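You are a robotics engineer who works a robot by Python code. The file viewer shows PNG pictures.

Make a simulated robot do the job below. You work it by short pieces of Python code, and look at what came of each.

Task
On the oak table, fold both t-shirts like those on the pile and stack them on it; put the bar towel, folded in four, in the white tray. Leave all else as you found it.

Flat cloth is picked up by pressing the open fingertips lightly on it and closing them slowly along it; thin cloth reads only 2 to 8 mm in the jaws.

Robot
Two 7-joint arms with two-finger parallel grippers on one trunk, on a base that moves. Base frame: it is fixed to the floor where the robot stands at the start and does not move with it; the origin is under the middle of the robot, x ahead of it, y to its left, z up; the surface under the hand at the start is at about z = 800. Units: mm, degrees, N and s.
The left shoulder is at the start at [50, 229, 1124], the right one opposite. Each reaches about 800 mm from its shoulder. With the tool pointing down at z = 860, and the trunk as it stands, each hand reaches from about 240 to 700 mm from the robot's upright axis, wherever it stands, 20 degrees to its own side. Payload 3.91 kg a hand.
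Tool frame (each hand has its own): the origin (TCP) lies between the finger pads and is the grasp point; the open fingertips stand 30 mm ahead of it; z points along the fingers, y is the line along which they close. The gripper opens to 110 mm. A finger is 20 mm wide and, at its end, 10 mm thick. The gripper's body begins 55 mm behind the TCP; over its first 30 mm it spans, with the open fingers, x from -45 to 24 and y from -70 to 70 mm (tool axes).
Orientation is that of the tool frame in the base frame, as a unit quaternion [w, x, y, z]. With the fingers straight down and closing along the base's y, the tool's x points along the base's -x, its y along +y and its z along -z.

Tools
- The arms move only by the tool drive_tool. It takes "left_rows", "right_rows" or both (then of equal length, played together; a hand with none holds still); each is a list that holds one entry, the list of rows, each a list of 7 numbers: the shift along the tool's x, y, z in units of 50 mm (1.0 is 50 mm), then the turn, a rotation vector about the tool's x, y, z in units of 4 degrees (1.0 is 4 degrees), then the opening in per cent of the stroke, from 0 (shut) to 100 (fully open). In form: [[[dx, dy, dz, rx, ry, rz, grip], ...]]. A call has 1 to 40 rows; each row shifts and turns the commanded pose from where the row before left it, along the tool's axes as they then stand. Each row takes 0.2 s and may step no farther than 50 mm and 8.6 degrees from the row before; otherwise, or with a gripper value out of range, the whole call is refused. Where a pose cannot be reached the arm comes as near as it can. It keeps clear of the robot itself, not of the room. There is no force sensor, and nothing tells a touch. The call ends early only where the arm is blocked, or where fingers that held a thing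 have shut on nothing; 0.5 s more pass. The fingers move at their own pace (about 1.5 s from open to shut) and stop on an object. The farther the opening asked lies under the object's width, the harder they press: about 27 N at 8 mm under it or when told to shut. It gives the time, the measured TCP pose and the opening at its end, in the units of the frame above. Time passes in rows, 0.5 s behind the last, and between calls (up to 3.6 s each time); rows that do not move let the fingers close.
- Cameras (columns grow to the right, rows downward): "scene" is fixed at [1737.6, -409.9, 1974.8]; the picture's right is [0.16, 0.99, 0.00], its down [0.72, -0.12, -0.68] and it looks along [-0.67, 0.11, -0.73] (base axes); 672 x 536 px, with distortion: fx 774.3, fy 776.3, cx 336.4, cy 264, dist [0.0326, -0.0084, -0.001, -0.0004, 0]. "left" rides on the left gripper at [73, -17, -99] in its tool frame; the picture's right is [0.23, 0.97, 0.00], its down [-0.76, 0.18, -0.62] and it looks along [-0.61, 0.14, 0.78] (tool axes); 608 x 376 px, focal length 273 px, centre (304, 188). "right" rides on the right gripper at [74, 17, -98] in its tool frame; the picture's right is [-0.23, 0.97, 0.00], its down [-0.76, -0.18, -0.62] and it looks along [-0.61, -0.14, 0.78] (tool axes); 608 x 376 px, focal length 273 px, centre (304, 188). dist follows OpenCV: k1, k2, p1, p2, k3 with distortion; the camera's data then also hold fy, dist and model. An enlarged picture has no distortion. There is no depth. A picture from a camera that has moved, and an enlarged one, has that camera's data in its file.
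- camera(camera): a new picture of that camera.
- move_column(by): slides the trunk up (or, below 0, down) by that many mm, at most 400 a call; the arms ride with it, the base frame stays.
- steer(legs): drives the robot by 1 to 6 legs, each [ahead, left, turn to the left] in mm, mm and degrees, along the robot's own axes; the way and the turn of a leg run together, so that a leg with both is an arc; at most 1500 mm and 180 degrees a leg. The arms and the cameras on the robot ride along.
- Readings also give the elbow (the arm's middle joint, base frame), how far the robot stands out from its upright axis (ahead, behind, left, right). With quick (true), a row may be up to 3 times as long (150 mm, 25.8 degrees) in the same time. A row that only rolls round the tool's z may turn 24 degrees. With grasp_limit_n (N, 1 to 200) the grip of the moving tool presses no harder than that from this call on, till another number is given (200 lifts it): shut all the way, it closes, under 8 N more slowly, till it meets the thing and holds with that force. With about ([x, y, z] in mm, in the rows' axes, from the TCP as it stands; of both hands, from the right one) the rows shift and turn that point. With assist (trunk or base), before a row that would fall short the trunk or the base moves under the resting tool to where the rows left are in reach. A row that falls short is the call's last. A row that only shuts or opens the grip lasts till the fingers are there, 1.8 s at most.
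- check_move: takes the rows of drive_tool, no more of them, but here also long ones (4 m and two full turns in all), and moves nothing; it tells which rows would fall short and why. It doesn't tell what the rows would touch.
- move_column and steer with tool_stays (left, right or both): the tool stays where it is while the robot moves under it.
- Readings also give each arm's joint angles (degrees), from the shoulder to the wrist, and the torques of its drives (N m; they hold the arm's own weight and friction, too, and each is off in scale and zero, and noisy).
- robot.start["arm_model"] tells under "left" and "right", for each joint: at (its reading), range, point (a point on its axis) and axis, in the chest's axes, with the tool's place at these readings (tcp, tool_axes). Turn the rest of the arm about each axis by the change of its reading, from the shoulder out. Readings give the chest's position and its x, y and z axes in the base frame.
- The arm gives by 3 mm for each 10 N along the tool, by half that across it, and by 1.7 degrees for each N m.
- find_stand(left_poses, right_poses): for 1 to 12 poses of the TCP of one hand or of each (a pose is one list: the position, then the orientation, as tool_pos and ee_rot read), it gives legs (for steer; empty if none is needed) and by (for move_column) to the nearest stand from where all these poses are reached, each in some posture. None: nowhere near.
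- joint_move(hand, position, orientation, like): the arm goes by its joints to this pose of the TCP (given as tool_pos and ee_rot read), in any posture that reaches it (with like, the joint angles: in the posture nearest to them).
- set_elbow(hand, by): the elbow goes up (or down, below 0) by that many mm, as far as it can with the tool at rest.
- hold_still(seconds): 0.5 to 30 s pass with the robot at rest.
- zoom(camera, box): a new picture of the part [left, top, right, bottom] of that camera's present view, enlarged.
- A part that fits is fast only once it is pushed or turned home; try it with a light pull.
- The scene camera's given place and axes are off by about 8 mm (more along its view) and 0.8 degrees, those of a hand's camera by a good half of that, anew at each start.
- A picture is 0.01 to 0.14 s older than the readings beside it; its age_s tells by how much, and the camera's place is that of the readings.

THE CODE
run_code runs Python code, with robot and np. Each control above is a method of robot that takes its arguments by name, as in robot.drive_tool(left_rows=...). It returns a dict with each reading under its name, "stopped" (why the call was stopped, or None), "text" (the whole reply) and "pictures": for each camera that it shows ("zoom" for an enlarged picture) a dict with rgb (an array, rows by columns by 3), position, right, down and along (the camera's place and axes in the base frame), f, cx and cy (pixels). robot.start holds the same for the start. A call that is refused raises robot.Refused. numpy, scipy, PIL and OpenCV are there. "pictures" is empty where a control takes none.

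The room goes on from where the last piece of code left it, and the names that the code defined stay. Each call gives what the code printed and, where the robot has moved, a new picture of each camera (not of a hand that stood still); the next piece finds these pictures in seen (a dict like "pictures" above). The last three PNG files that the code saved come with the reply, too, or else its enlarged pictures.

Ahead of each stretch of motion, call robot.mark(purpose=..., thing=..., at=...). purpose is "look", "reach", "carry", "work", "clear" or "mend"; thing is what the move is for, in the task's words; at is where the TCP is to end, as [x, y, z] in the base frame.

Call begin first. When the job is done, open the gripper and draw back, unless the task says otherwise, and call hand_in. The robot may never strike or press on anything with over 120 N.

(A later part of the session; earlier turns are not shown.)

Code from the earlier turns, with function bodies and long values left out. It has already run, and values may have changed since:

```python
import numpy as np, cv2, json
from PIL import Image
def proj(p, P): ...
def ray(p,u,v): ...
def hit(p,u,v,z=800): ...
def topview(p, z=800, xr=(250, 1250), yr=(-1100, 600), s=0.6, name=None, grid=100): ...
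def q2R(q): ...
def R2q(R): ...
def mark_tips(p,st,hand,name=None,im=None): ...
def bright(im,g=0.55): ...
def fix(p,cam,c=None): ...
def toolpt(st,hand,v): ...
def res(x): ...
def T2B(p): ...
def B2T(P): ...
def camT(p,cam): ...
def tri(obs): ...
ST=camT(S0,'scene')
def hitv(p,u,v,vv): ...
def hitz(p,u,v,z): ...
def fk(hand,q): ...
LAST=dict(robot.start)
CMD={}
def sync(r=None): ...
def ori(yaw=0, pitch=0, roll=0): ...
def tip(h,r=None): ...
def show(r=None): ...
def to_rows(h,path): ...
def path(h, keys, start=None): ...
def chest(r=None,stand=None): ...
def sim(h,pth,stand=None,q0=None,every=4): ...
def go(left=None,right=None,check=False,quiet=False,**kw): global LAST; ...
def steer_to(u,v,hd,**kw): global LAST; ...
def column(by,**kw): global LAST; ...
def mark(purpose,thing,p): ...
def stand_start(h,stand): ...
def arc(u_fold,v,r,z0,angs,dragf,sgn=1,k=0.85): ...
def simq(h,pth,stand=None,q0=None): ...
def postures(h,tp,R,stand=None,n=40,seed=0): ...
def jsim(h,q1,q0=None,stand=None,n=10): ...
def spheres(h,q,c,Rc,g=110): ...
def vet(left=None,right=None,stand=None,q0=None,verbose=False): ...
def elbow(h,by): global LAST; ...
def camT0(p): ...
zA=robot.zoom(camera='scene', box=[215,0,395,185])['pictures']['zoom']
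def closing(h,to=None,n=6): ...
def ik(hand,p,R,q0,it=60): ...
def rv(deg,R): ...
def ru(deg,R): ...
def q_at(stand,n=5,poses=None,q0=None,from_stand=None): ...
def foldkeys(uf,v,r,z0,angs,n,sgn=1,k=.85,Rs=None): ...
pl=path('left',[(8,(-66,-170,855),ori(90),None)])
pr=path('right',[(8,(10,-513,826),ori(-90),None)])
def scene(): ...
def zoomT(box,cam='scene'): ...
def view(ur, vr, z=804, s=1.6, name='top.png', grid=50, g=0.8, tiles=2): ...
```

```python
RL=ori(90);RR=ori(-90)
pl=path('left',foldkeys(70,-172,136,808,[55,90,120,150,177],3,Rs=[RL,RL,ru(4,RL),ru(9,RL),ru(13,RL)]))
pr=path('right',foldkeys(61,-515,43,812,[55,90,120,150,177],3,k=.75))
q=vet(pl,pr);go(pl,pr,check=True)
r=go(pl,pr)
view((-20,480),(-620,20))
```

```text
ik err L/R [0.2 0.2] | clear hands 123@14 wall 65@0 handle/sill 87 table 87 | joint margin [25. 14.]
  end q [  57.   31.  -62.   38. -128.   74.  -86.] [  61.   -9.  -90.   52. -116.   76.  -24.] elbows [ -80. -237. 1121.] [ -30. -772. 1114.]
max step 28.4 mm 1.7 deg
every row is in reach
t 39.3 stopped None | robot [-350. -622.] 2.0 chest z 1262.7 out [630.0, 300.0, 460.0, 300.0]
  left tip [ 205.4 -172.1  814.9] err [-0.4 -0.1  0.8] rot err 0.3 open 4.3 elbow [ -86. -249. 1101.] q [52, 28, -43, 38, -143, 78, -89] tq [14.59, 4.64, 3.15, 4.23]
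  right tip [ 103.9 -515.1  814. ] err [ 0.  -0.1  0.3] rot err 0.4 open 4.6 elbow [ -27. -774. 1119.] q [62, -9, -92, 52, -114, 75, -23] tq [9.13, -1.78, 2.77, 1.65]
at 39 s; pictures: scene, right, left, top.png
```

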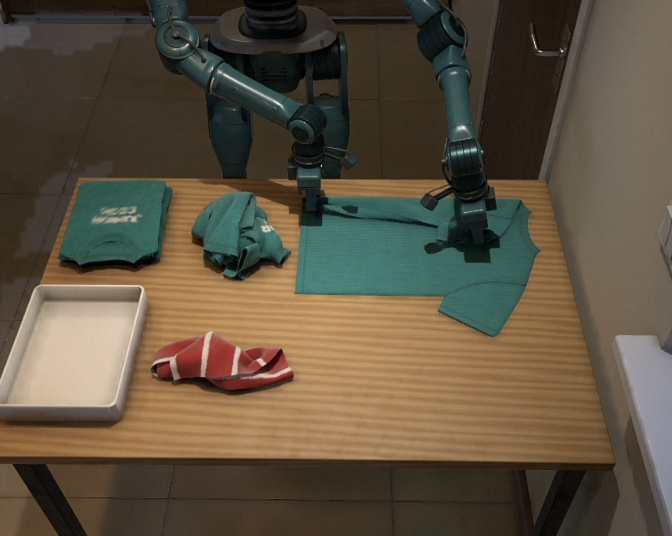

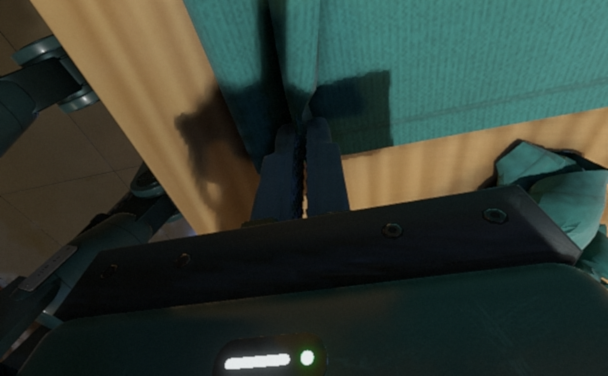

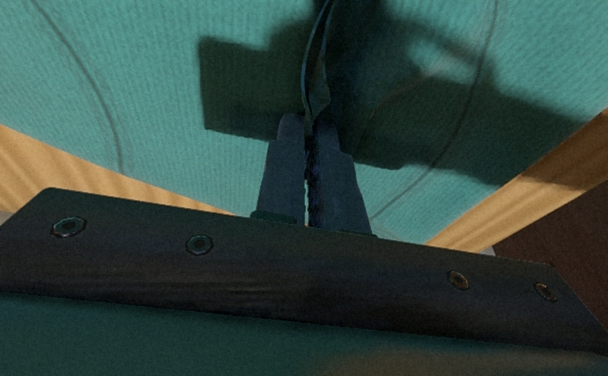

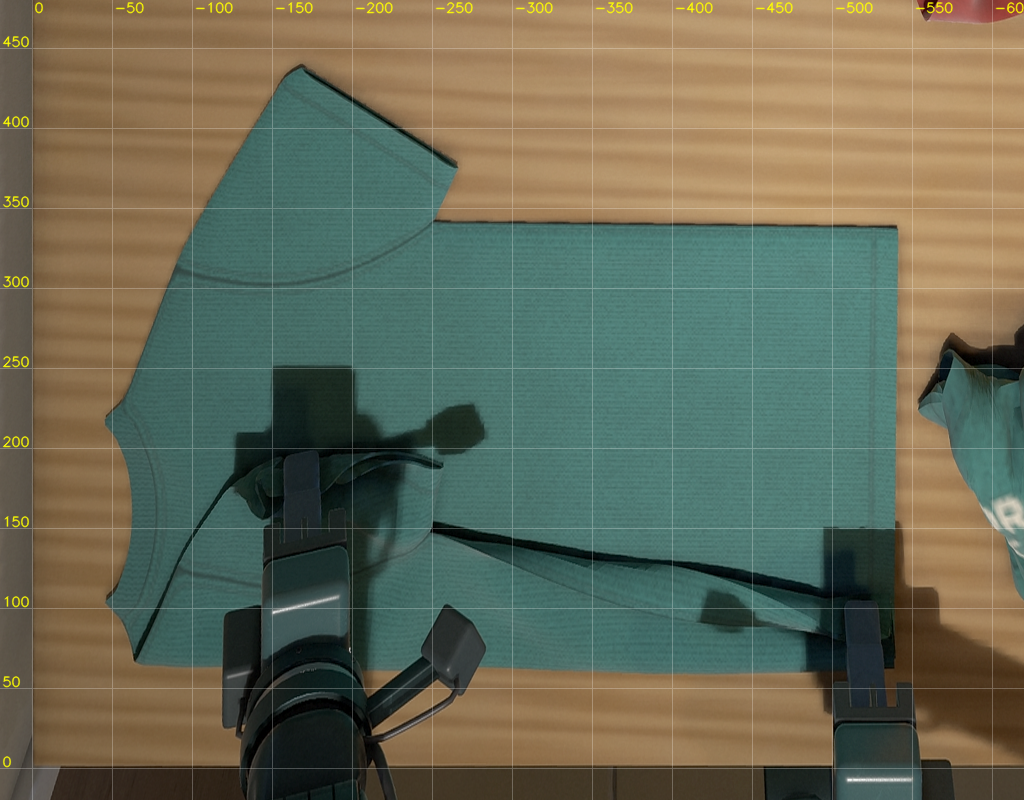

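```python
mark('clear','flat t-shirt',(255,-190,900))
RL=ru(13,ori(90));RR=ori(-90)
pl=path('left',[(3,(220,-172,817),rv(6,RL),30),(4,(256,-172,823),rv(14,RL),44),(3,(262,-176,870),rv(14,RL),50)])
pr=path('right',[(3,(117,-515,814),RR,30),(4,(162,-515,817),RR,44),(3,(175,-515,865),RR,50)])
q=vet(pl,pr);go(pl,pr,check=True)
r=go(pl,pr)
view((-20,480),(-620,20))
```

```text
ik err L/R [0.2 0.5] | clear hands 112@9 wall 168@1 handle/sill 173 table 84 | joint margin [30.  1.]
  end q [  60.   36.  -64.   47. -128.   67.  -78.] [  70.  -18.  -90.   28. -105.   76.  -40.] elbows [ -84. -216. 1141.] [ -25. -726. 1162.]
max step 22.3 mm 2.0 deg
every row is in reach
t 42.1 stopped None | robot [-350. -622.] 2.0 chest z 1262.7 out [660.0, 300.0, 450.0, 300.0]
  left tip [ 261.7 -175.7  870.3] err [-0.3  0.3  0.3] rot err 0.3 open 51.0 elbow [ -89. -233. 1112.] q [53, 32, -42, 47, -144, 73, -84] tq [15.66, 3.97, 3.66, 4.15]
  right tip [ 175.1 -516.   865.4] err [ 0.1 -1.   0.4] rot err 0.4 open 51.0 elbow [ -25. -730. 1159.] q [69, -17, -88, 30, -108, 77, -39] tq [9.98, -2.19, 2.16, 0.94]
at 42 s; pictures: scene, right, left, top.png
```

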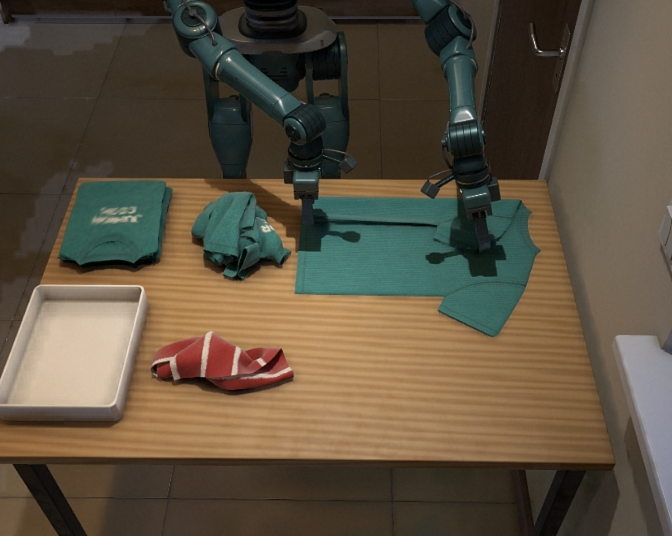

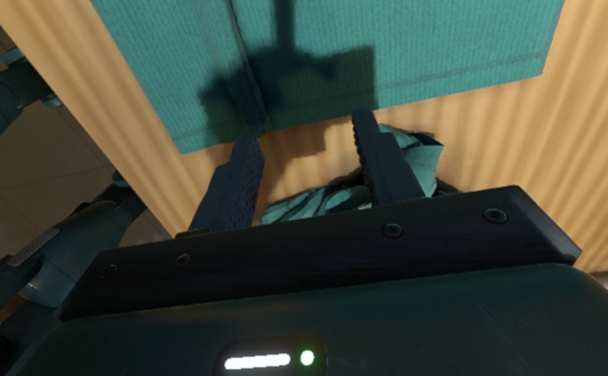

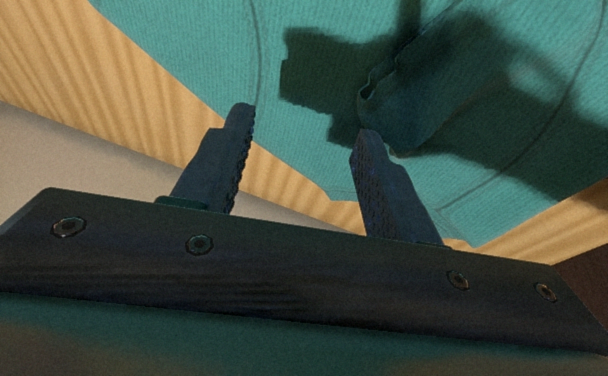

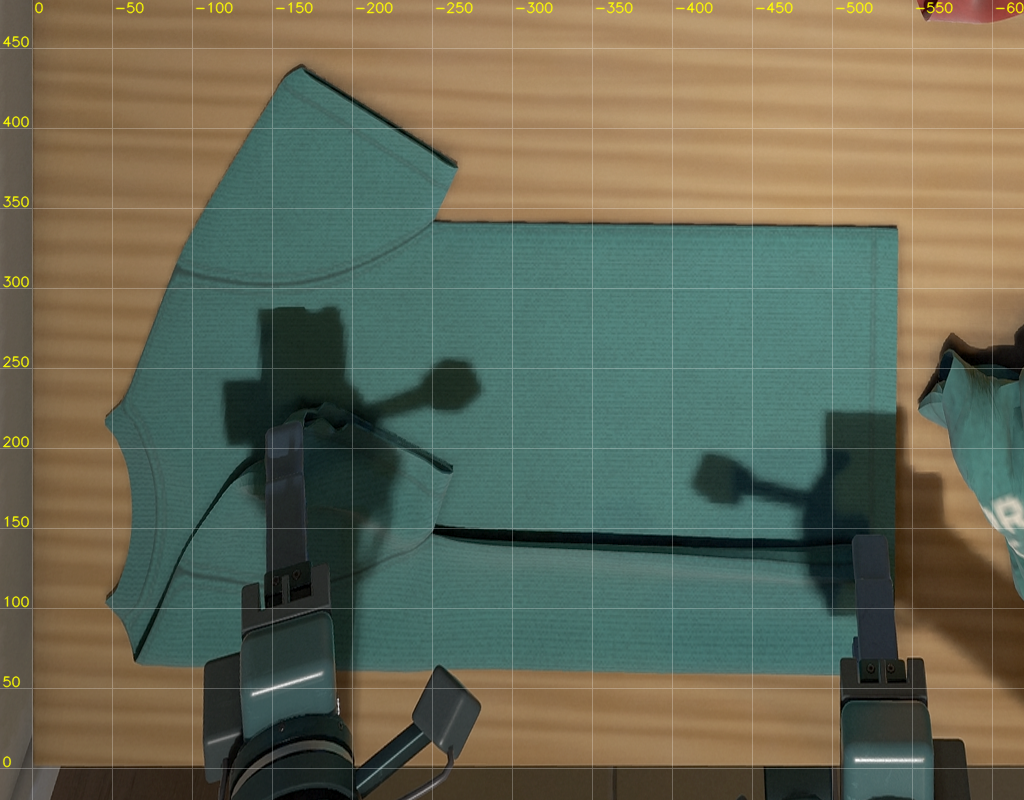

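```python
z=zoomT([290,180,550,280]);Image.fromarray(bright(z['rgb'],.8)).save('a.png')
def ride(h,stand):
    c,Rc=chest(stand=stand);t,R,_,_=fk(h,LAST[h+'_joint angles']);R=Rc@R
    return c+Rc@t+30*R[:,2],R,CMD[h][2]
for stand in [(-190,-600,-4,1240),(-180,-590,-3,1230),(-170,-590,-3,1240),(-170,-610,-5,1220)]:
    sl,sr=ride('left',stand),ride('right',stand);print(stand,sl[0].round(0),sr[0].round(0))
    RL=ori(90);RR=ori(-90)
    pl=path('left',[(4,(428,-177,830),RL,40),(2,(428,-177,800),RL,40)]+foldkeys(260,-177,145,812,[30,60,90,120,150,177],2,sgn=-1),start=sl)
    pr=path('right',[(4,(329,-520,830),RR,40),(2,(329,-520,800),RR,40)]+foldkeys(255,-520,55,812,[30,60,90,120,150,177],2,sgn=-1),start=sr)
    vet(pl,pr,stand=stand)
```

```text
(-190, -600, -4, 1240) [ 466. -220.  848.] [ 344. -550.  842.]
ik err L/R [11.4 10. ] | clear hands 122@0 wall 31@15 handle/sill 162 table 76 | joint margin [7. 1.]
  end q [  21.   91.  -63.  113. -109.   52.  -57.] [  59.   -5.  -91.   72. -120.   83.  -14.] elbows [ -89.  -67. 1230.] [ 111. -803. 1083.]
(-180, -590, -3, 1230) [ 470. -199.  838.] [ 353. -530.  832.]
ik err L/R [196.6   0.2] | clear hands 122@0 wall 4@16 handle/sill 163 table -2 | joint margin [1. 6.]
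  end q [  52.   36.  -33.    3. -123.   99. -128.] [  63.   -1.  -95.   79. -116.   81.   -9.] elbows [ 105. -202. 1086.] [ 135. -808. 1089.]
(-170, -590, -3, 1240) [ 480. -199.  848.] [ 363. -530.  842.]
ik err L/R [0.1 0.2] | clear hands 122@0 wall 19@16 handle/sill 167 table 76 | joint margin [16.  7.]
  end q [  21.   91.  -65.  117. -112.   51.  -53.] [  61.   -1.  -95.   80. -118.   81.   -8.] elbows [ -80.  -55. 1232.] [ 140. -809. 1090.]
(-170, -610, -5, 1220) [ 493. -242.  828.] [ 364. -569.  822.]
ik err L/R [0.2 3.3] | clear hands 122@0 wall 42@13 handle/sill 172 table 76 | joint margin [24.  1.]
  end q [  25.   98.  -70.  117. -106.   47.  -58.] [  59.   -7.  -90.   76. -120.   86.  -11.] elbows [ -78.  -77. 1246.] [ 127. -810. 1064.]
at 42 s; pictures: a.png
```

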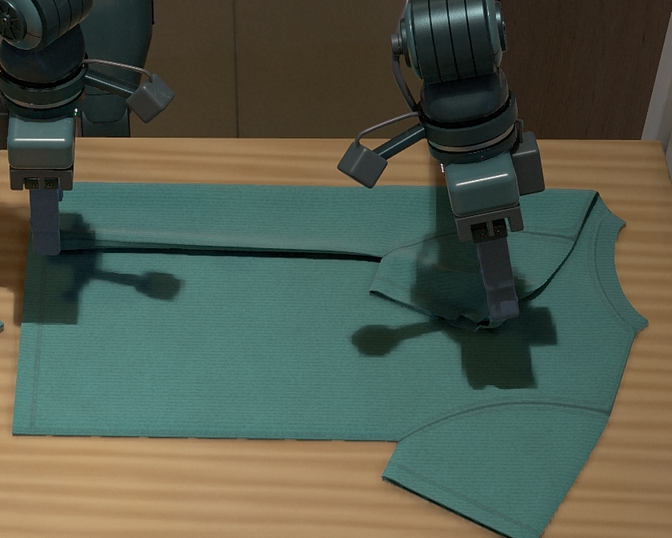

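```python
import os,glob
fs=sorted(os.listdir('.'));print(fs)
zAT=camT(zA,'scene')
def hitu(p,u,v,uu):
    d=ray(p,u,v);o=p['position'];return o+d*(uu-o[0])/d[0]
pc=hitu(zAT,312,78,-360);print('plate',pc,'front',hit(zAT,312,146,pc[2]-10),'hip axis',hitu(zAT,465,170,-360))
f=[x for x in fs if 'right' in x];print(f, Image.open(f[-1]).info if f else None)
```

```text
['.link', '.mark', '.new', '.shown', 'a.png', 'b.png', 'c.png', 'now.json', 'pics', 'printed.txt', 'top.png']
plate [-360.         -566.10786817  964.98896188] front [-275.25870176 -562.0629241   954.98896188] hip axis [-360.         -440.49903828  878.39369128]
[] None
at 42 s; pictures: none, as the robot has not moved
```

```python
print(sorted(os.listdir('pics'))[-30:])
zk=zoomT([0,150,240,376],'right');Image.fromarray(bright(zk['rgb'],.5)).save('a.png')
zk2=zoomT([190,20,370,190]);Image.fromarray(bright(zk2['rgb'],.5)).save('b.png')
```

```text
['048_zoom.json', '048_zoom.png', '049_zoom.json', '049_zoom.png', '050_zoom.json', '050_zoom.png', '051_zoom.json', '051_zoom.png', '052_left.json', '052_left.png', '052_right.json', '052_right.png', '052_scene.json', '052_scene.png', '055_zoom.json', '055_zoom.png', '056_zoom.json', '056_zoom.png', '057_zoom.json', '057_zoom.png', '058_zoom.json', '058_zoom.png', '059_left.json', '059_left.png', '059_right.json', '059_right.png', '059_scene.json', '059_scene.png', '060_zoom.json', '060_zoom.png']
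at 42 s; pictures: a.png, b.png
```

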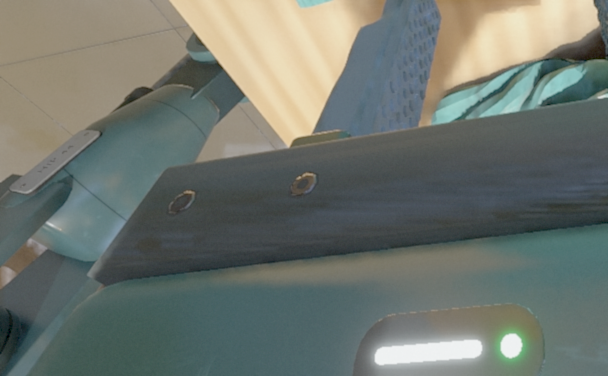

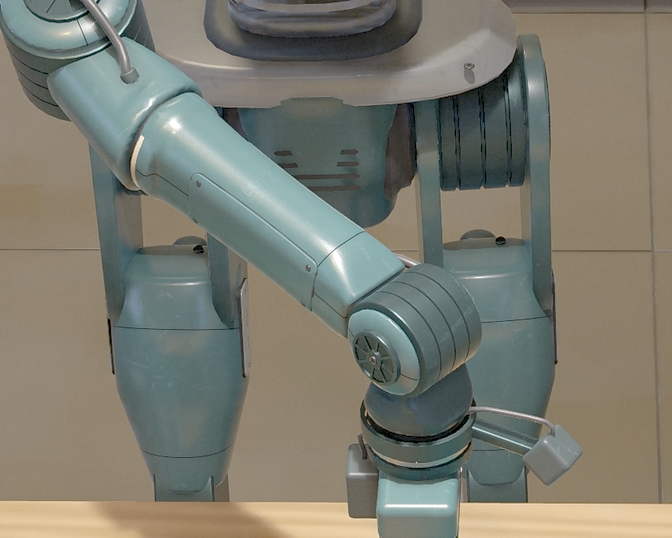

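```python
for uv in [(240,100),(217,122),(197,150),(130,220),(95,262),(60,160)]: print(uv,(hitv(zk,*uv,-747)-[-350,0,0]).round(0))
```

```text
(240, 100) [ 133. -747.  592.]
(217, 122) [ 120. -747.  626.]
(197, 150) [ 118. -747.  668.]
(130, 220) [  93. -747.  751.]
(95, 262) [  87. -747.  792.]
(60, 160) [ -87. -747.  644.]
at 42 s; pictures: none, as the robot has not moved
```

```python
mark('reach','flat t-shirt',(428,-177,830))
r=steer_to(-178,-603,-4)
```

```text
t 43.9 stopped None | robot [-181. -613.] -3.8 chest z 1262.6 out [660.0, 300.0, 450.0, 300.0]
  left tip [ 477.9 -230.4  870. ] err [0. 0. 0.] rot err 0.0 open 51.0 elbow [ 122. -252. 1112.] q [53, 32, -42, 47, -144, 73, -84] tq [15.26, 4.45, 3.8, 4.1]
  right tip [ 357.4 -559.1  865.1] err [0. 0. 0.] rot err 0.0 open 51.0 elbow [ 135. -750. 1160.] q [69, -18, -88, 29, -108, 77, -40] tq [10.39, -1.75, 1.96, 1.14]
at 44 s; pictures: scene, right, left
```

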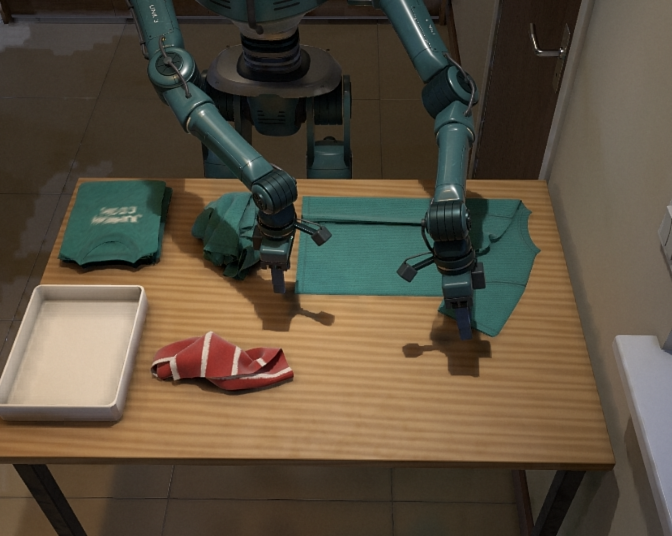

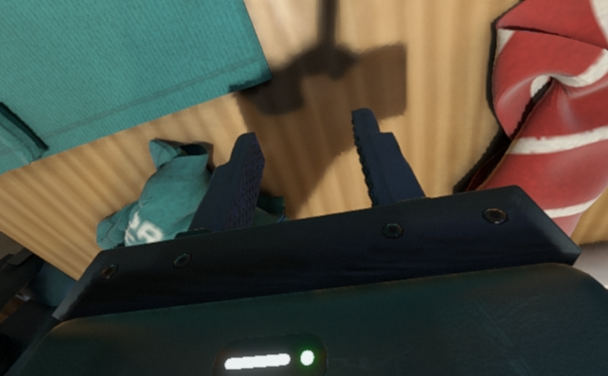

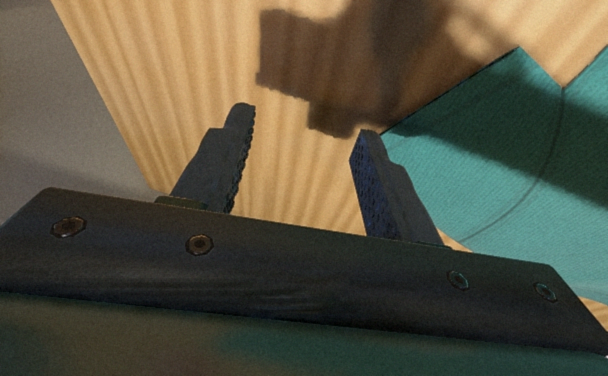

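```python
print('hem',hit(camT(seen['right'],'right'),271,78,804),'sleeve low',hit(camT(seen['left'],'left'),519,46,805),'armpit',hit(camT(seen['left'],'left'),563,87,804))
stand=(-181,-613,-3.8,1222)
sl,sr=ride('left',stand),ride('right',stand)
RL=ru(7,ori(90));RR=ru(7,ori(-90))
pl=path('left',[(4,(428,-177,815),RL,40),(2,(428,-177,800),RL,40)]+foldkeys(260,-177,145,812,[30,60,90,120,150,177],2,sgn=-1),start=sl)
pr=path('right',[(4,(330,-520,815),RR,40),(2,(330,-520,800),RR,40)]+foldkeys(255,-520,55,812,[30,60,90,120,150,177],2,sgn=-1),start=sr)
q=vet(pl,pr,stand=stand,verbose=True)
```

```text
hem [ 338.59211341 -539.8511419   804.        ] sleeve low [ 387.1647999  -270.42974291  805.        ] armpit [ 353.06273622 -256.38922033  804.        ]
0 [  0.   0. 123. 196. 225.  93.  32.   6.] [ 117. -231. 1089.] [ 132. -751. 1119.] [  56.   37.  -53.   47. -132.   73.  -83.] [  69.  -17.  -90.   32. -105.   75.  -39.]
1 [  0.   0. 133. 182. 214.  93.  36.   6.] [ 117. -227. 1094.] [ 131. -752. 1116.] [  57.   38.  -54.   44. -128.   75.  -86.] [  69.  -17.  -90.   33. -105.   74.  -39.]
2 [  0.   0. 142. 168. 206.  92.  35.   6.] [ 123. -233. 1098.] [ 130. -754. 1113.] [  59.   36.  -54.   37. -126.   76.  -90.] [  68.  -17.  -90.   35. -104.   73.  -39.]
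3 [  0.   0. 151. 162. 198.  90.  23.   7.] [ 141. -257. 1107.] [ 130. -758. 1110.] [  63.   31.  -54.   25. -125.   77.  -95.] [  68.  -16.  -90.   36. -103.   71.  -41.]
4 [  0.   0. 151. 162. 198.  81.  19.   6.] [ 145. -265. 1107.] [ 127. -753. 1106.] [  63.   30.  -54.   21. -125.   75.  -97.] [  67.  -17.  -90.   34. -104.   70.  -42.]
5 [  0.   0. 151. 162. 198.  75.  15.   5.] [ 149. -273. 1108.] [ 125. -750. 1104.] [  64.   28.  -54.   17. -125.   73.  -98.] [  66.  -18.  -90.   32. -104.   69.  -43.]
6 [  0.   0. 149. 162. 205.  90.  33.   9.] [ 117. -222. 1101.] [ 132. -771. 1106.] [  59.   39.  -53.   41. -124.   82.  -89.] [  67.  -14.  -90.   42. -105.   72.  -37.]
7 [  0.   0. 148. 146. 215. 111.  26.  13.] [  86. -181. 1109.] [ 139. -793. 1111.] [  56.   48.  -51.   59. -122.   89.  -82.] [  69.  -10.  -90.   53. -106.   74.  -31.]
8 [  0.   0. 148. 117. 229. 121.  25.  15.] [  65. -152. 1132.] [ 142. -802. 1114.] [  58.   56.  -58.   70. -114.   90.  -76.] [  69.   -8.  -90.   58. -106.   75.  -28.]
9 [  0.   0. 150.  94. 211. 128.  25.  17.] [  42. -129. 1152.] [ 144. -810. 1116.] [  60.   63.  -63.   80. -110.   90.  -72.] [  70.   -6.  -90.   62. -106.   76.  -25.]
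10 [  0.   0. 153.  75. 190. 132.  25.  18.] [  12. -110. 1166.] [ 144. -817. 1116.] [  59.   70.  -63.   90. -107.   90.  -68.] [  70.   -5.  -90.   67. -107.   77.  -22.]
11 [  0.   0. 153.  60. 174. 134.  27.  19.] [ -19.  -95. 1181.] [ 144. -824. 1114.] [  56.   77.  -63.  100. -104.   88.  -65.] [  70.   -4.  -91.   71. -107.   77.  -18.]
12 [  0.   0. 153.  50. 166. 132.  31.  20.] [ -50.  -85. 1198.] [ 144. -829. 1112.] [  53.   84.  -64.  108. -103.   84.  -62.] [  69.   -3.  -91.   74. -108.   78.  -16.]
13 [  0.   0. 150.  45. 167. 128.  30.  21.] [ -75.  -80. 1215.] [ 142. -833. 1108.] [  50.   90.  -66.  114. -103.   79.  -59.] [  68.   -2.  -92.   77. -109.   77.  -13.]
14 [  0.   0. 148.  43. 172. 120.  25.  21.] [ -93.  -78. 1229.] [ 141. -835. 1103.] [  46.   94.  -69.  119. -105.   72.  -57.] [  68.   -2.  -93.   79. -110.   77.  -11.]
15 [  0.   0. 146.  43. 175. 111.  23.  22.] [ -99.  -78. 1234.] [ 138. -836. 1097.] [  43.   96.  -73.  121. -109.   66.  -55.] [  67.   -1.  -94.   80. -111.   76.  -10.]
16 [  0.   0. 147.  43. 172. 101.  24.  22.] [ -96.  -78. 1230.] [ 136. -836. 1092.] [  40.   95.  -76.  120. -113.   62.  -52.] [  66.   -1.  -95.   80. -112.   75.  -10.]
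17 [  0.   0. 148.  43. 165.  90.  26.  21.] [ -88.  -78. 1219.] [ 133. -835. 1087.] [  38.   92.  -79.  118. -117.   58.  -50.] [  65.   -2.  -96.   80. -113.   74.  -10.]
ik err L/R [0.1 0.2] | clear hands 123@0 wall 43@15 handle/sill 165 table 75 | joint margin [15.  5.]
  end q [  38.   92.  -79.  118. -117.   58.  -50.] [  65.   -2.  -96.   80. -113.   74.  -10.] elbows [ -88.  -78. 1219.] [ 133. -835. 1087.]
at 44 s; pictures: none, as the robot has not moved
```

```python
r=column(-40)
RL=ru(7,ori(90));RR=ru(7,ori(-90))
pl=path('left',[(5,(428,-187,818),RL,42),(3,(428,-187,800.5),RL,42)])
pr=path('right',[(5,(331,-520,818),RR,42),(3,(331,-520,800.5),RR,42)])
q=vet(pl,pr);r=go(pl,pr)
```

```text
t 45.0 stopped None | robot [-180. -613.] -3.8 chest z 1221.9 out [660.0, 300.0, 450.0, 300.0]
  left tip [ 478.1 -229.9  831.6] err [0. 0. 0.] rot err 0.0 open 51.0 elbow [ 123. -250. 1072.] q [53, 32, -43, 48, -143, 73, -84] tq [15.09, 3.59, 3.59, 4.12]
  right tip [ 357.6 -558.9  826.4] err [0. 0. 0.] rot err 0.0 open 51.0 elbow [ 136. -750. 1120.] q [69, -18, -87, 29, -108, 77, -40] tq [10.03, -2.42, 1.93, 1.02]
ik err L/R [0.2 0.2] | clear hands 117@0 wall 172@7 handle/sill 204 table 76 | joint margin [25.  6.]
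  end q [  61.   32.  -55.   27. -124.   76.  -93.] [  66.  -16.  -90.   35. -105.   70.  -41.] elbows [ 141. -256. 1099.] [ 131. -756. 1102.]
t 46.9 stopped None | robot [-180. -613.] -3.8 chest z 1222.5 out [630.0, 300.0, 500.0, 300.0]
  left tip [ 427.4 -187.9  801.9] err [-0.6 -0.9  1.4] rot err 0.3 open 41.8 elbow [ 141. -264. 1092.] q [59, 29, -42, 26, -136, 78, -96] tq [13.55, 3.79, 2.04, 3.82]
  right tip [ 330.6 -520.   803.8] err [-0.4  0.   3.3] rot err 0.3 open 43.2 elbow [ 130. -754. 1101.] q [65, -17, -87, 34, -107, 71, -42] tq [7.4, -2.02, 1.47, 0.68]
at 47 s; pictures: scene, right, left
```

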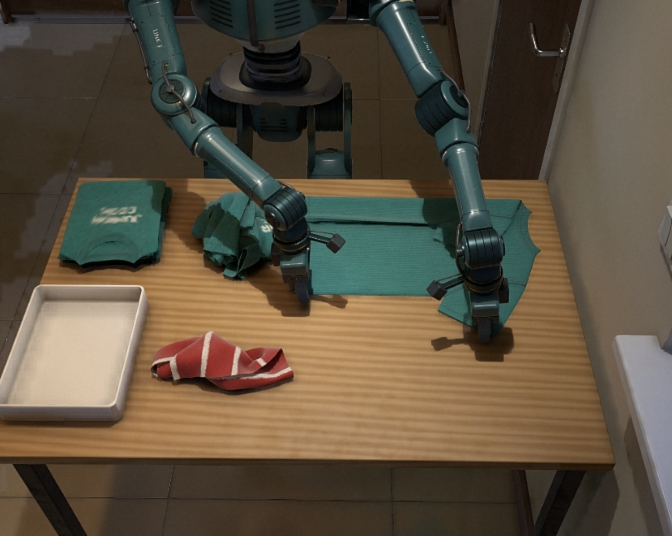

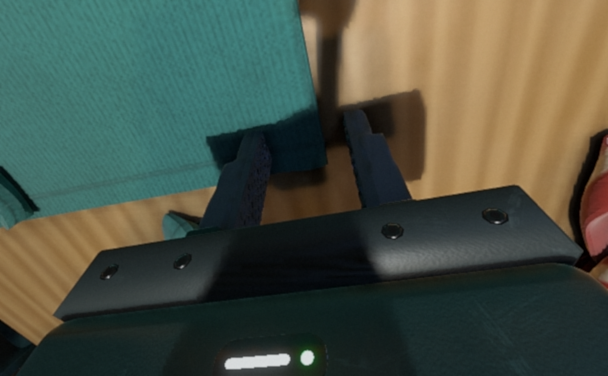

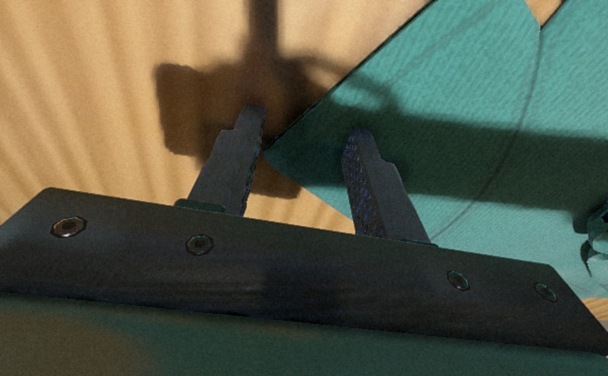

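```python
pl=path('left',[(1,(428,-187,799),None,None),(5,(414,-187,799),None,14),(1,(410,-187,799),None,0),(2,None,None,0)])
pr=path('right',[(1,None,None,None),(5,(317,-520,800.5),None,14),(1,(313,-520,800.5),None,0),(2,None,None,0)])
r=go(pl,pr)
if min(r['left_opening'],r['right_opening'])>2:
    mark('work','flat t-shirt',(129,-187,846))
    pl=path('left',foldkeys(267,-187,141,808,[25,55,85],3,sgn=-1))
    pr=path('right',foldkeys(255,-520,55,810,[25,55,85],3,sgn=-1,k=.78))
    r=go(pl,pr)
```

```text
t 49.0 stopped None | robot [-178. -615.] -3.5 chest z 1222.2 out [620.0, 300.0, 500.0, 300.0]
  left tip [ 411.3 -188.2  802.4] err [ 1.3 -1.2  3.4] rot err 0.1 open 2.6 elbow [ 117. -236. 1075.] q [53, 35, -41, 40, -134, 82, -90] tq [11.62, 4.58, 2.13, 2.55]
  right tip [ 314.6 -520.1  804. ] err [ 1.6 -0.1  3.5] rot err 0.5 open 5.2 elbow [ 134. -775. 1095.] q [65, -13, -89, 44, -109, 72, -36] tq [6.14, -1.3, 1.31, 1.14]
t 51.9 stopped None | robot [-178. -615.] -3.5 chest z 1222.0 out [490.0, 300.0, 570.0, 300.0]
  left tip [ 279.4 -187.9  926.4] err [ 0.1 -0.9 -1. ] rot err 0.1 open 2.6 elbow [  -3. -120. 1106.] q [31, 64, -27, 97, -118, 102, -69] tq [9.67, 8.28, 5.84, 2.88]
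  right tip [ 258.3 -520.5  851.7] err [-1.5 -0.5 -1. ] rot err 0.4 open 4.9 elbow [ 146. -823. 1105.] q [68, -4, -89, 70, -110, 78, -19] tq [8.96, -1.36, 3.65, 1.96]
at 52 s; pictures: scene, right, left
```

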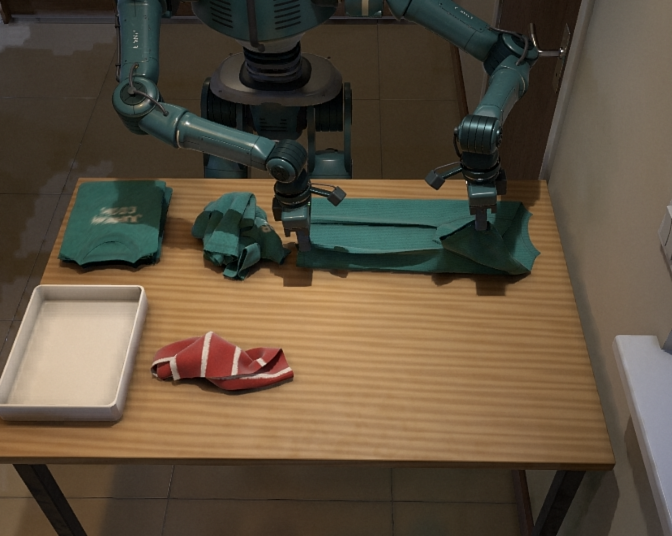

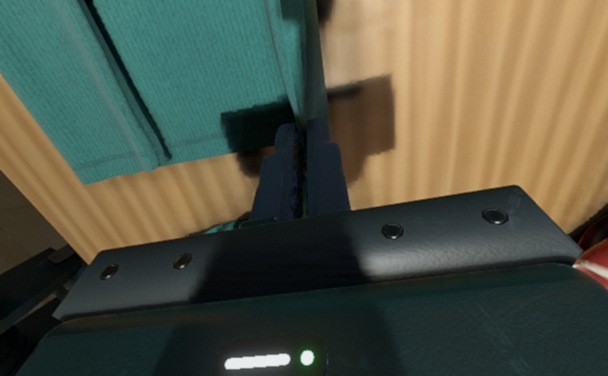

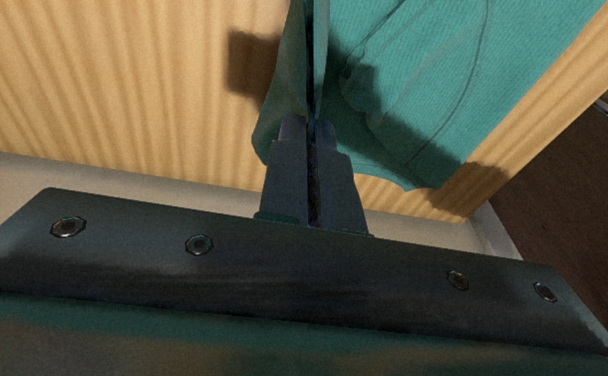

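```python
pl=path('left',foldkeys(267,-185,138,816,[115,148,177],3,sgn=-1,k=.8))
pr=path('right',foldkeys(255,-520,52,812,[115,148,177],3,sgn=-1,k=.75))
q=vet(pl,pr);r=go(pl,pr)
view((-20,400),(-620,20))
z=zoomT([420,170,560,290]);Image.fromarray(bright(z['rgb'],.7)).save('a.png')
```

```text
ik err L/R [0.  0.1] | clear hands 137@6 wall 44@7 handle/sill 144 table 89 | joint margin [21. 20.]
  end q [   9.   91.  -48.  118. -116.   60.  -49.] [  63.   -1.  -94.   80. -115.   76.  -10.] elbows [ -77.  -79. 1214.] [ 134. -836. 1079.]
t 54.8 stopped None | robot [-178. -615.] -3.5 chest z 1223.4 out [430.0, 300.0, 600.0, 300.0]
  left tip [ 129.3 -186.1  821. ] err [ 0.1 -1.1 -0.8] rot err 0.3 open 2.6 elbow [ -75.  -79. 1214.] q [-9, 90, -30, 118, -116, 60, -49] tq [5.33, 11.07, 4.62, 2.07]
  right tip [ 202.4 -520.2  813.1] err [-0.6 -0.2 -0.9] rot err 0.3 open 4.9 elbow [ 134. -836. 1079.] q [63, -1, -94, 80, -115, 76, -10] tq [8.55, -2.29, 3.92, 1.91]
at 55 s; pictures: scene, right, left, top.png, a.png
```

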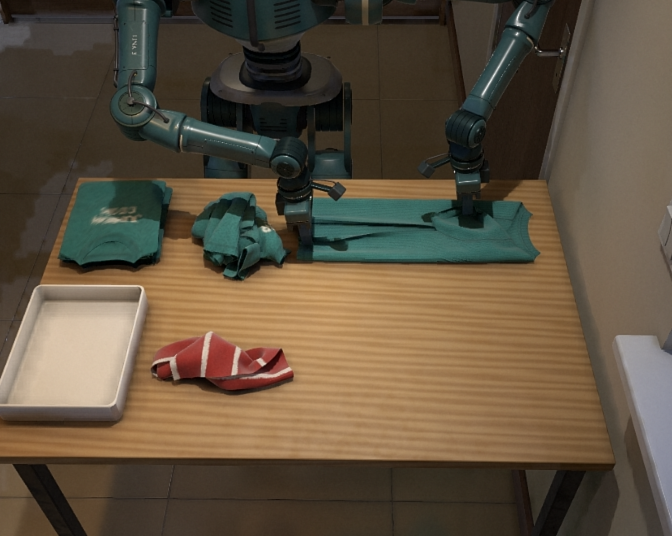

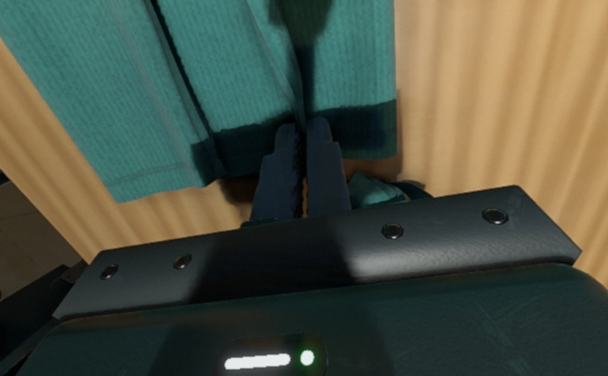

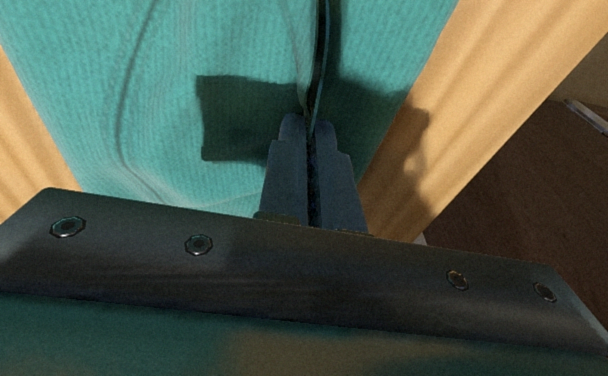

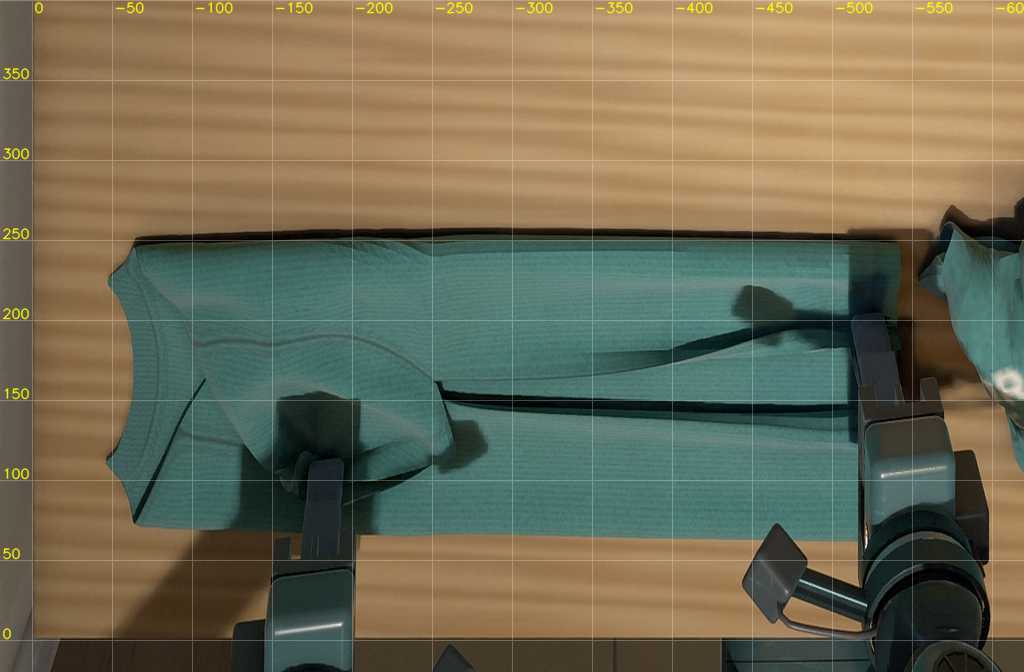

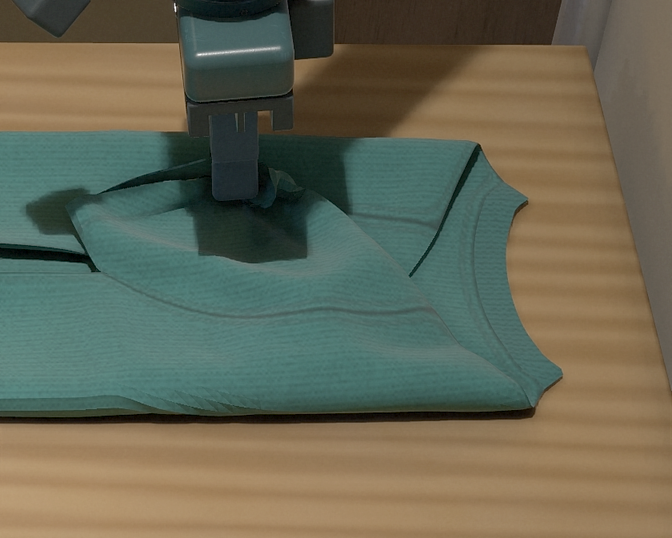

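```python
pl=path('left',[(3,(165,-184,855),None,None),(3,(152,-183,824),None,None)])
pr=path('right',[(3,(226,-520,830),None,None),(3,(213,-520,815),None,None)])
r=go(pl,pr,quiet=True)
mark('clear','flat t-shirt',(110,-183,900))
pl=path('left',[(3,(139,-183,824),None,30),(3,(112,-183,827),None,42),(3,(108,-183,872),None,48)])
pr=path('right',[(3,(200,-520,815),None,30),(3,(160,-520,818),None,42),(3,(152,-512,866),None,48)])
q=vet(pl,pr);r=go(pl,pr)
view((-20,400),(-620,20),z=808)
```

```text
ik err L/R [0.2 0.2] | clear hands 131@8 wall 44@3 handle/sill 146 table 90 | joint margin [18. 21.]
  end q [  -8.  108.  -35.  126. -108.   49.  -45.] [  65.   -1.  -92.   94. -115.   83.    1.] elbows [ -64.  -92. 1307.] [ 141. -839. 1094.]
t 59.2 stopped None | robot [-178. -615.] -3.5 chest z 1222.2 out [390.0, 300.0, 600.0, 300.0]
  left tip [ 108.4 -184.1  871.6] err [ 0.4 -1.1 -0.4] rot err 0.1 open 46.4 elbow [ -66.  -92. 1304.] q [-7, 108, -36, 126, -108, 50, -45] tq [4.27, 9.81, 3.95, 1.21]
  right tip [ 151.7 -512.6  865. ] err [-0.3 -0.6 -1. ] rot err 0.3 open 48.4 elbow [ 140. -840. 1090.] q [65, 0, -92, 94, -116, 83, 2] tq [7.51, -2.12, 3.96, 1.88]
at 59 s; pictures: scene, right, left, top.png
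```

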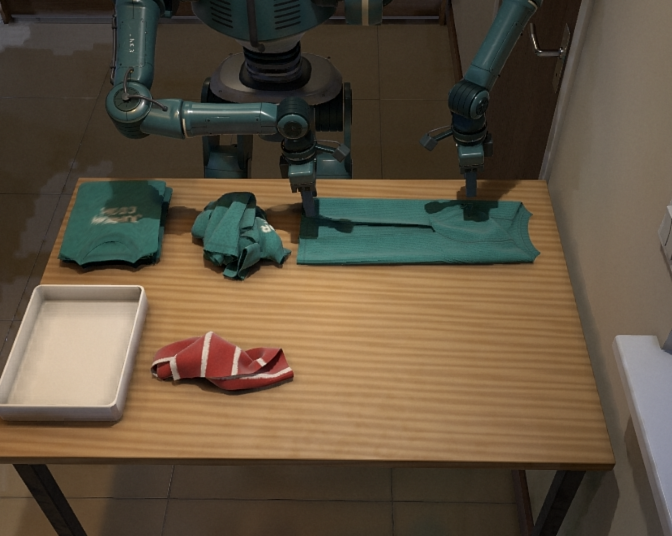

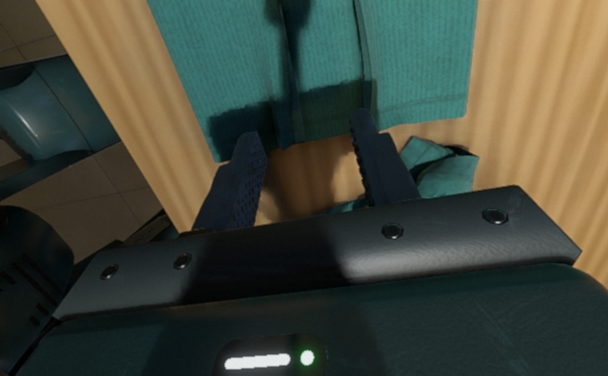

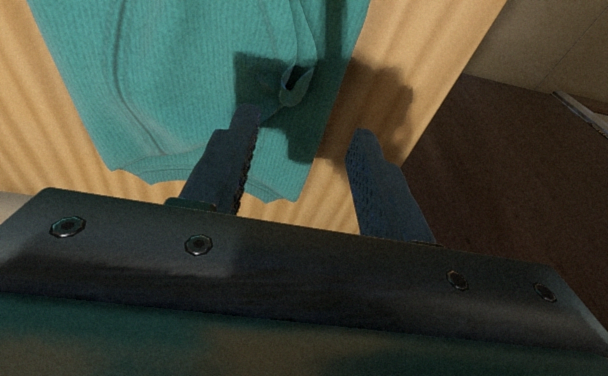

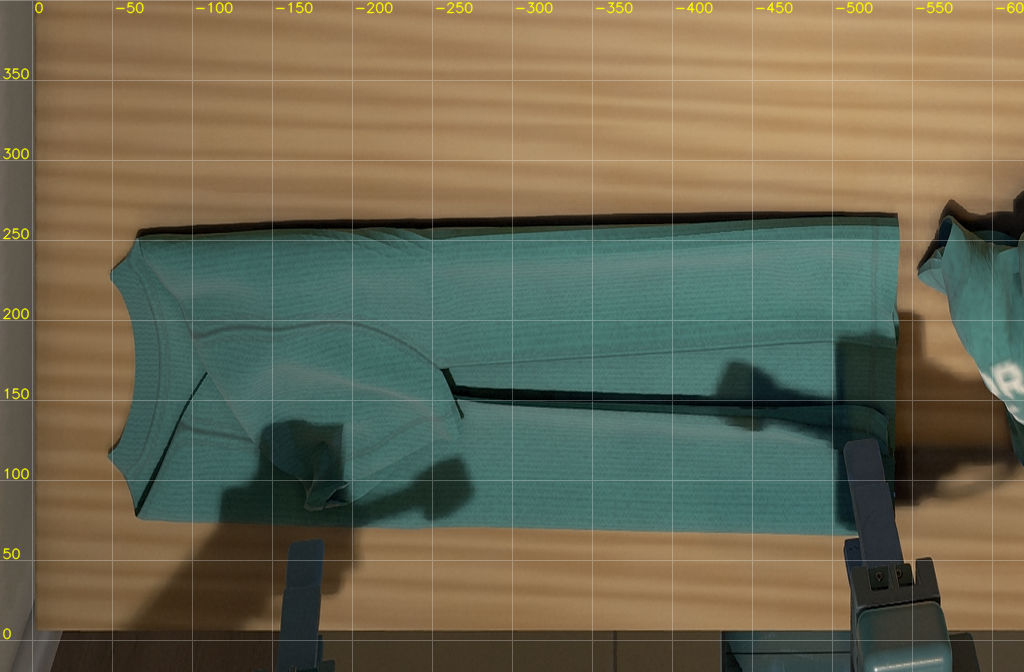

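```python
import io,contextlib,time
def half_keys(uL,uR,RL,RR,tl,tr):
    vz=[(-545,900),(-593,1005),(-510,1025),(-410,995),(-330,915),(-292,820),(-250,825)]
    aL=[-tl*.6,-tl,-tl*.7,-tl*.5,-tl*.4,-tl*.3,-tl*.3];aR=[0,0,tr*.3,tr*.6,tr*.9,tr,tr]
    kl=[(2,(uL,v,z),ru(a,RL),0) for (v,z),a in zip(vz,aL)];kr=[(2,(uR,v,z),ru(a,RR),0) for (v,z),a in zip(vz,aR)]
    return kl,kr
RL=rv(-5,ori(180));RR=rv(15,ori(-180))
t0=time.time()
for stand in [(-200,-560,0,1222),(-200,-540,-8,1222),(-230,-520,-5,1222)]:
    print(stand)
    sl,sr=ride('left',stand),ride('right',stand)
    kl,kr=half_keys(225,92,RL,RR,25,30)
    pl=path('left',[(4,(235,-400,900),ori(140),40),(4,(225,-533,830),RL,40),(1,(225,-533,801),RL,40)]+kl,start=sl)
    pr=path('right',[(4,(110,-520,900),rv(10,ori(-140)),40),(4,(92,-533,830),RR,40),(1,(92,-533,801),RR,40)]+kr,start=sr)
    q=vet(pl,pr,stand=stand,verbose=stand[1]==-540)
print(time.time()-t0)
```

```text
(-200, -560, 0, 1222)
ik err L/R [0.2 0.1] | clear hands 21@4 wall 2@0 handle/sill 70 table 60 | joint margin [17.  1.]
  end q [ 59.  60. -81.  94. -97.  73.  32.] [  49.  -22.  -98.   72. -150.   61.  108.] elbows [  -0.  -73. 1136.] [  61. -654. 1038.]
(-200, -540, -8, 1222)
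0 [  0.   0.  70.  -6. 106. 157.  18.  25.] [ -56.  -29. 1135.] [  98. -806. 1092.] [   2.   75.  -18.  126. -116.   90.  -34.] [  65.    2.  -90.  101. -118.   87.   16.]
1 [  0.   0.  43.  33. 142. 166.  17.  25.] [  11.  -68. 1096.] [ 100. -817. 1099.] [  31.   62.  -42.  121. -116.   98.  -13.] [  67.    4.  -91.  107. -120.   90.   31.]
2 [  0.   0.  49.  71. 190. 170.  16.  25.] [  62. -106. 1088.] [ 106. -821. 1116.] [  45.   53.  -55.  115. -115.   99.    6.] [  70.    5.  -94.  110. -119.   90.   46.]
3 [  0.   0.  31.  99. 224. 170.  19.  25.] [  97. -134. 1097.] [ 112. -818. 1132.] [  54.   47.  -65.  111. -113.   96.   26.] [  74.    4.  -98.  112. -118.   90.   61.]
4 [  0.   0.  22. 132. 254. 164.  23.  25.] [ 129. -167. 1113.] [ 110. -823. 1128.] [  63.   40.  -77.  107. -110.   92.   42.] [  73.    5.  -99.  114. -121.   90.   73.]
5 [  0.   0.  29. 170. 272. 148.  25.  25.] [ 147. -205. 1110.] [ 104. -826. 1114.] [  65.   33.  -82.  102. -109.   90.   56.] [  70.    6. -101.  115. -125.   90.   84.]
6 [  0.   0.  39. 201. 278. 124.  26.  28.] [ 151. -236. 1093.] [ 106. -823. 1117.] [  63.   27.  -82.   96. -111.   89.   66.] [  71.    5. -107.  115. -128.   86.   98.]
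7 [  0.   0.  49. 215. 278.  99.  28.  25.] [ 148. -250. 1079.] [ 115. -807. 1138.] [  60.   24.  -82.   91. -113.   87.   74.] [  76.    2. -115.  113. -128.   79.  113.]
8 [  0.   0.  49. 219. 277.  70.  31.  25.] [ 143. -254. 1067.] [ 109. -805. 1118.] [  58.   23.  -83.   88. -115.   84.   73.] [  72.    2. -118.  109. -132.   77.  113.]
9 [  0.   0.  46. 192. 270. 107.  33.  26.] [ 140. -227. 1076.] [ 115. -813. 1139.] [  58.   28.  -79.   95. -111.   82.   72.] [  76.    3. -114.  114. -128.   80.  113.]
10 [  0.   0.  47. 172. 267. 162.  33.  23.] [ 140. -207. 1093.] [ 120. -826. 1176.] [  61.   32.  -73.  102. -105.   82.   72.] [  82.    5. -107.  121. -120.   84.  113.]
11 [  0.   0.  50. 181. 275. 218.  31.  15.] [ 152. -216. 1110.] [ 117. -858. 1214.] [  65.   30.  -69.  104. -100.   84.   75.] [  89.   11. -100.  129. -111.   88.  111.]
12 [  0.   0.  54. 189. 281. 255.  31.  12.] [ 159. -224. 1120.] [ 107. -884. 1243.] [ 67.  29. -65. 104. -96.  84.  77.] [  94.   16.  -94.  132. -103.   90.  108.]
13 [  0.   0.  54. 175. 279. 274.  26.  13.] [ 158. -210. 1134.] [ 112. -870. 1244.] [ 69.  32. -64. 106. -94.  89.  77.] [  94.   14.  -91.  131. -103.   88.  110.]
14 [  0.   0.  55. 136. 272. 284.  25.  19.] [ 146. -171. 1157.] [ 123. -831. 1240.] [ 73.  40. -67. 110. -89.  90.  75.] [  93.    6.  -90.  125. -104.   86.  113.]
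15 [  0.   0.  57.  99. 256. 276.  25.  23.] [ 124. -134. 1165.] [ 128. -795. 1227.] [ 73.  48. -69. 113. -87.  90.  70.] [  91.   -0.  -91.  119. -109.   83.  115.]
16 [  0.   0.  58.  69. 237. 251.  25.  17.] [  97. -104. 1166.] [ 126. -762. 1187.] [ 71.  55. -69. 114. -88.  90.  64.] [  83.   -6.  -91.  113. -117.   82.  115.]
17 [  0.   0.  59.  44. 215. 211.  29.  12.] [  68.  -79. 1163.] [ 111. -736. 1128.] [ 66.  62. -70. 114. -90.  86.  57.] [  72.  -11.  -92.  106. -128.   81.  112.]
18 [  0.   0.  61.  31. 197. 160.  32.   8.] [  48.  -66. 1158.] [ 110. -716. 1134.] [ 61.  66. -73. 112. -94.  81.  51.] [  73.  -15. -102.   99. -132.   66.  118.]
19 [  0.   0.  61.  31. 186.  99.  37.   5.] [  42.  -66. 1144.] [  98. -697. 1112.] [ 56.  66. -76. 107. -99.  74.  47.] [  69.  -18. -110.   90. -137.   57.  120.]
20 [  0.   0.  61.  32. 181.  60.  41.   2.] [  39.  -67. 1135.] [  84. -682. 1091.] [  53.   65.  -78.  103. -101.   70.   44.] [  64.  -21. -113.   82. -141.   52.  120.]
21 [  0.   0.  61.  24. 176.  61.  42.   1.] [  30.  -59. 1142.] [  61. -673. 1057.] [  52.   67.  -78.  102. -100.   70.   41.] [  55.  -22. -106.   77. -144.   56.  111.]
22 [  0.  13.  62.  17. 173.  59.  42.   1.] [  20.  -52. 1150.] [  12. -665. 1005.] [ 52.  70. -77. 102. -98.  69.  37.] [  40.  -22.  -93.   73. -155.   63.   96.]
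ik err L/R [ 0.2 12.6] | clear hands 22@4 wall -6@0 handle/sill 106 table 59 | joint margin [16.  1.]
  end q [ 52.  70. -77. 102. -98.  69.  37.] [  40.  -22.  -93.   73. -155.   63.   96.] elbows [  20.  -52. 1150.] [  12. -665. 1005.]
(-230, -520, -5, 1222)
ik err L/R [0.1 0.1] | clear hands 19@4 wall -26@0 handle/sill 78 table 60 | joint margin [17.  1.]
  end q [ 58.  59. -80.  93. -98.  73.  37.] [  65.  -22. -110.   75. -136.   50.  115.] elbows [  12.  -53. 1133.] [  61. -643. 1095.]
0.3359825611114502
at 59 s; pictures: none, as the robot has not moved
```

```python
za=zoomT([250,190,362,280]);Image.fromarray(bright(za['rgb'],.7)).save('a.png')
zb=zoomT([330,70,500,200],'right');Image.fromarray(bright(zb['rgb'],.7)).save('b.png')
Rn=camT(seen['right'],'right')
print('hem far',hit(Rn,466,117,806),'hem near',hit(Rn,216,163,806))
```

```text
hem far [ 262.12514635 -546.00964912  806.        ] hem near [  67.43191204 -541.43254151  806.        ]
at 59 s; pictures: a.png, b.png
```

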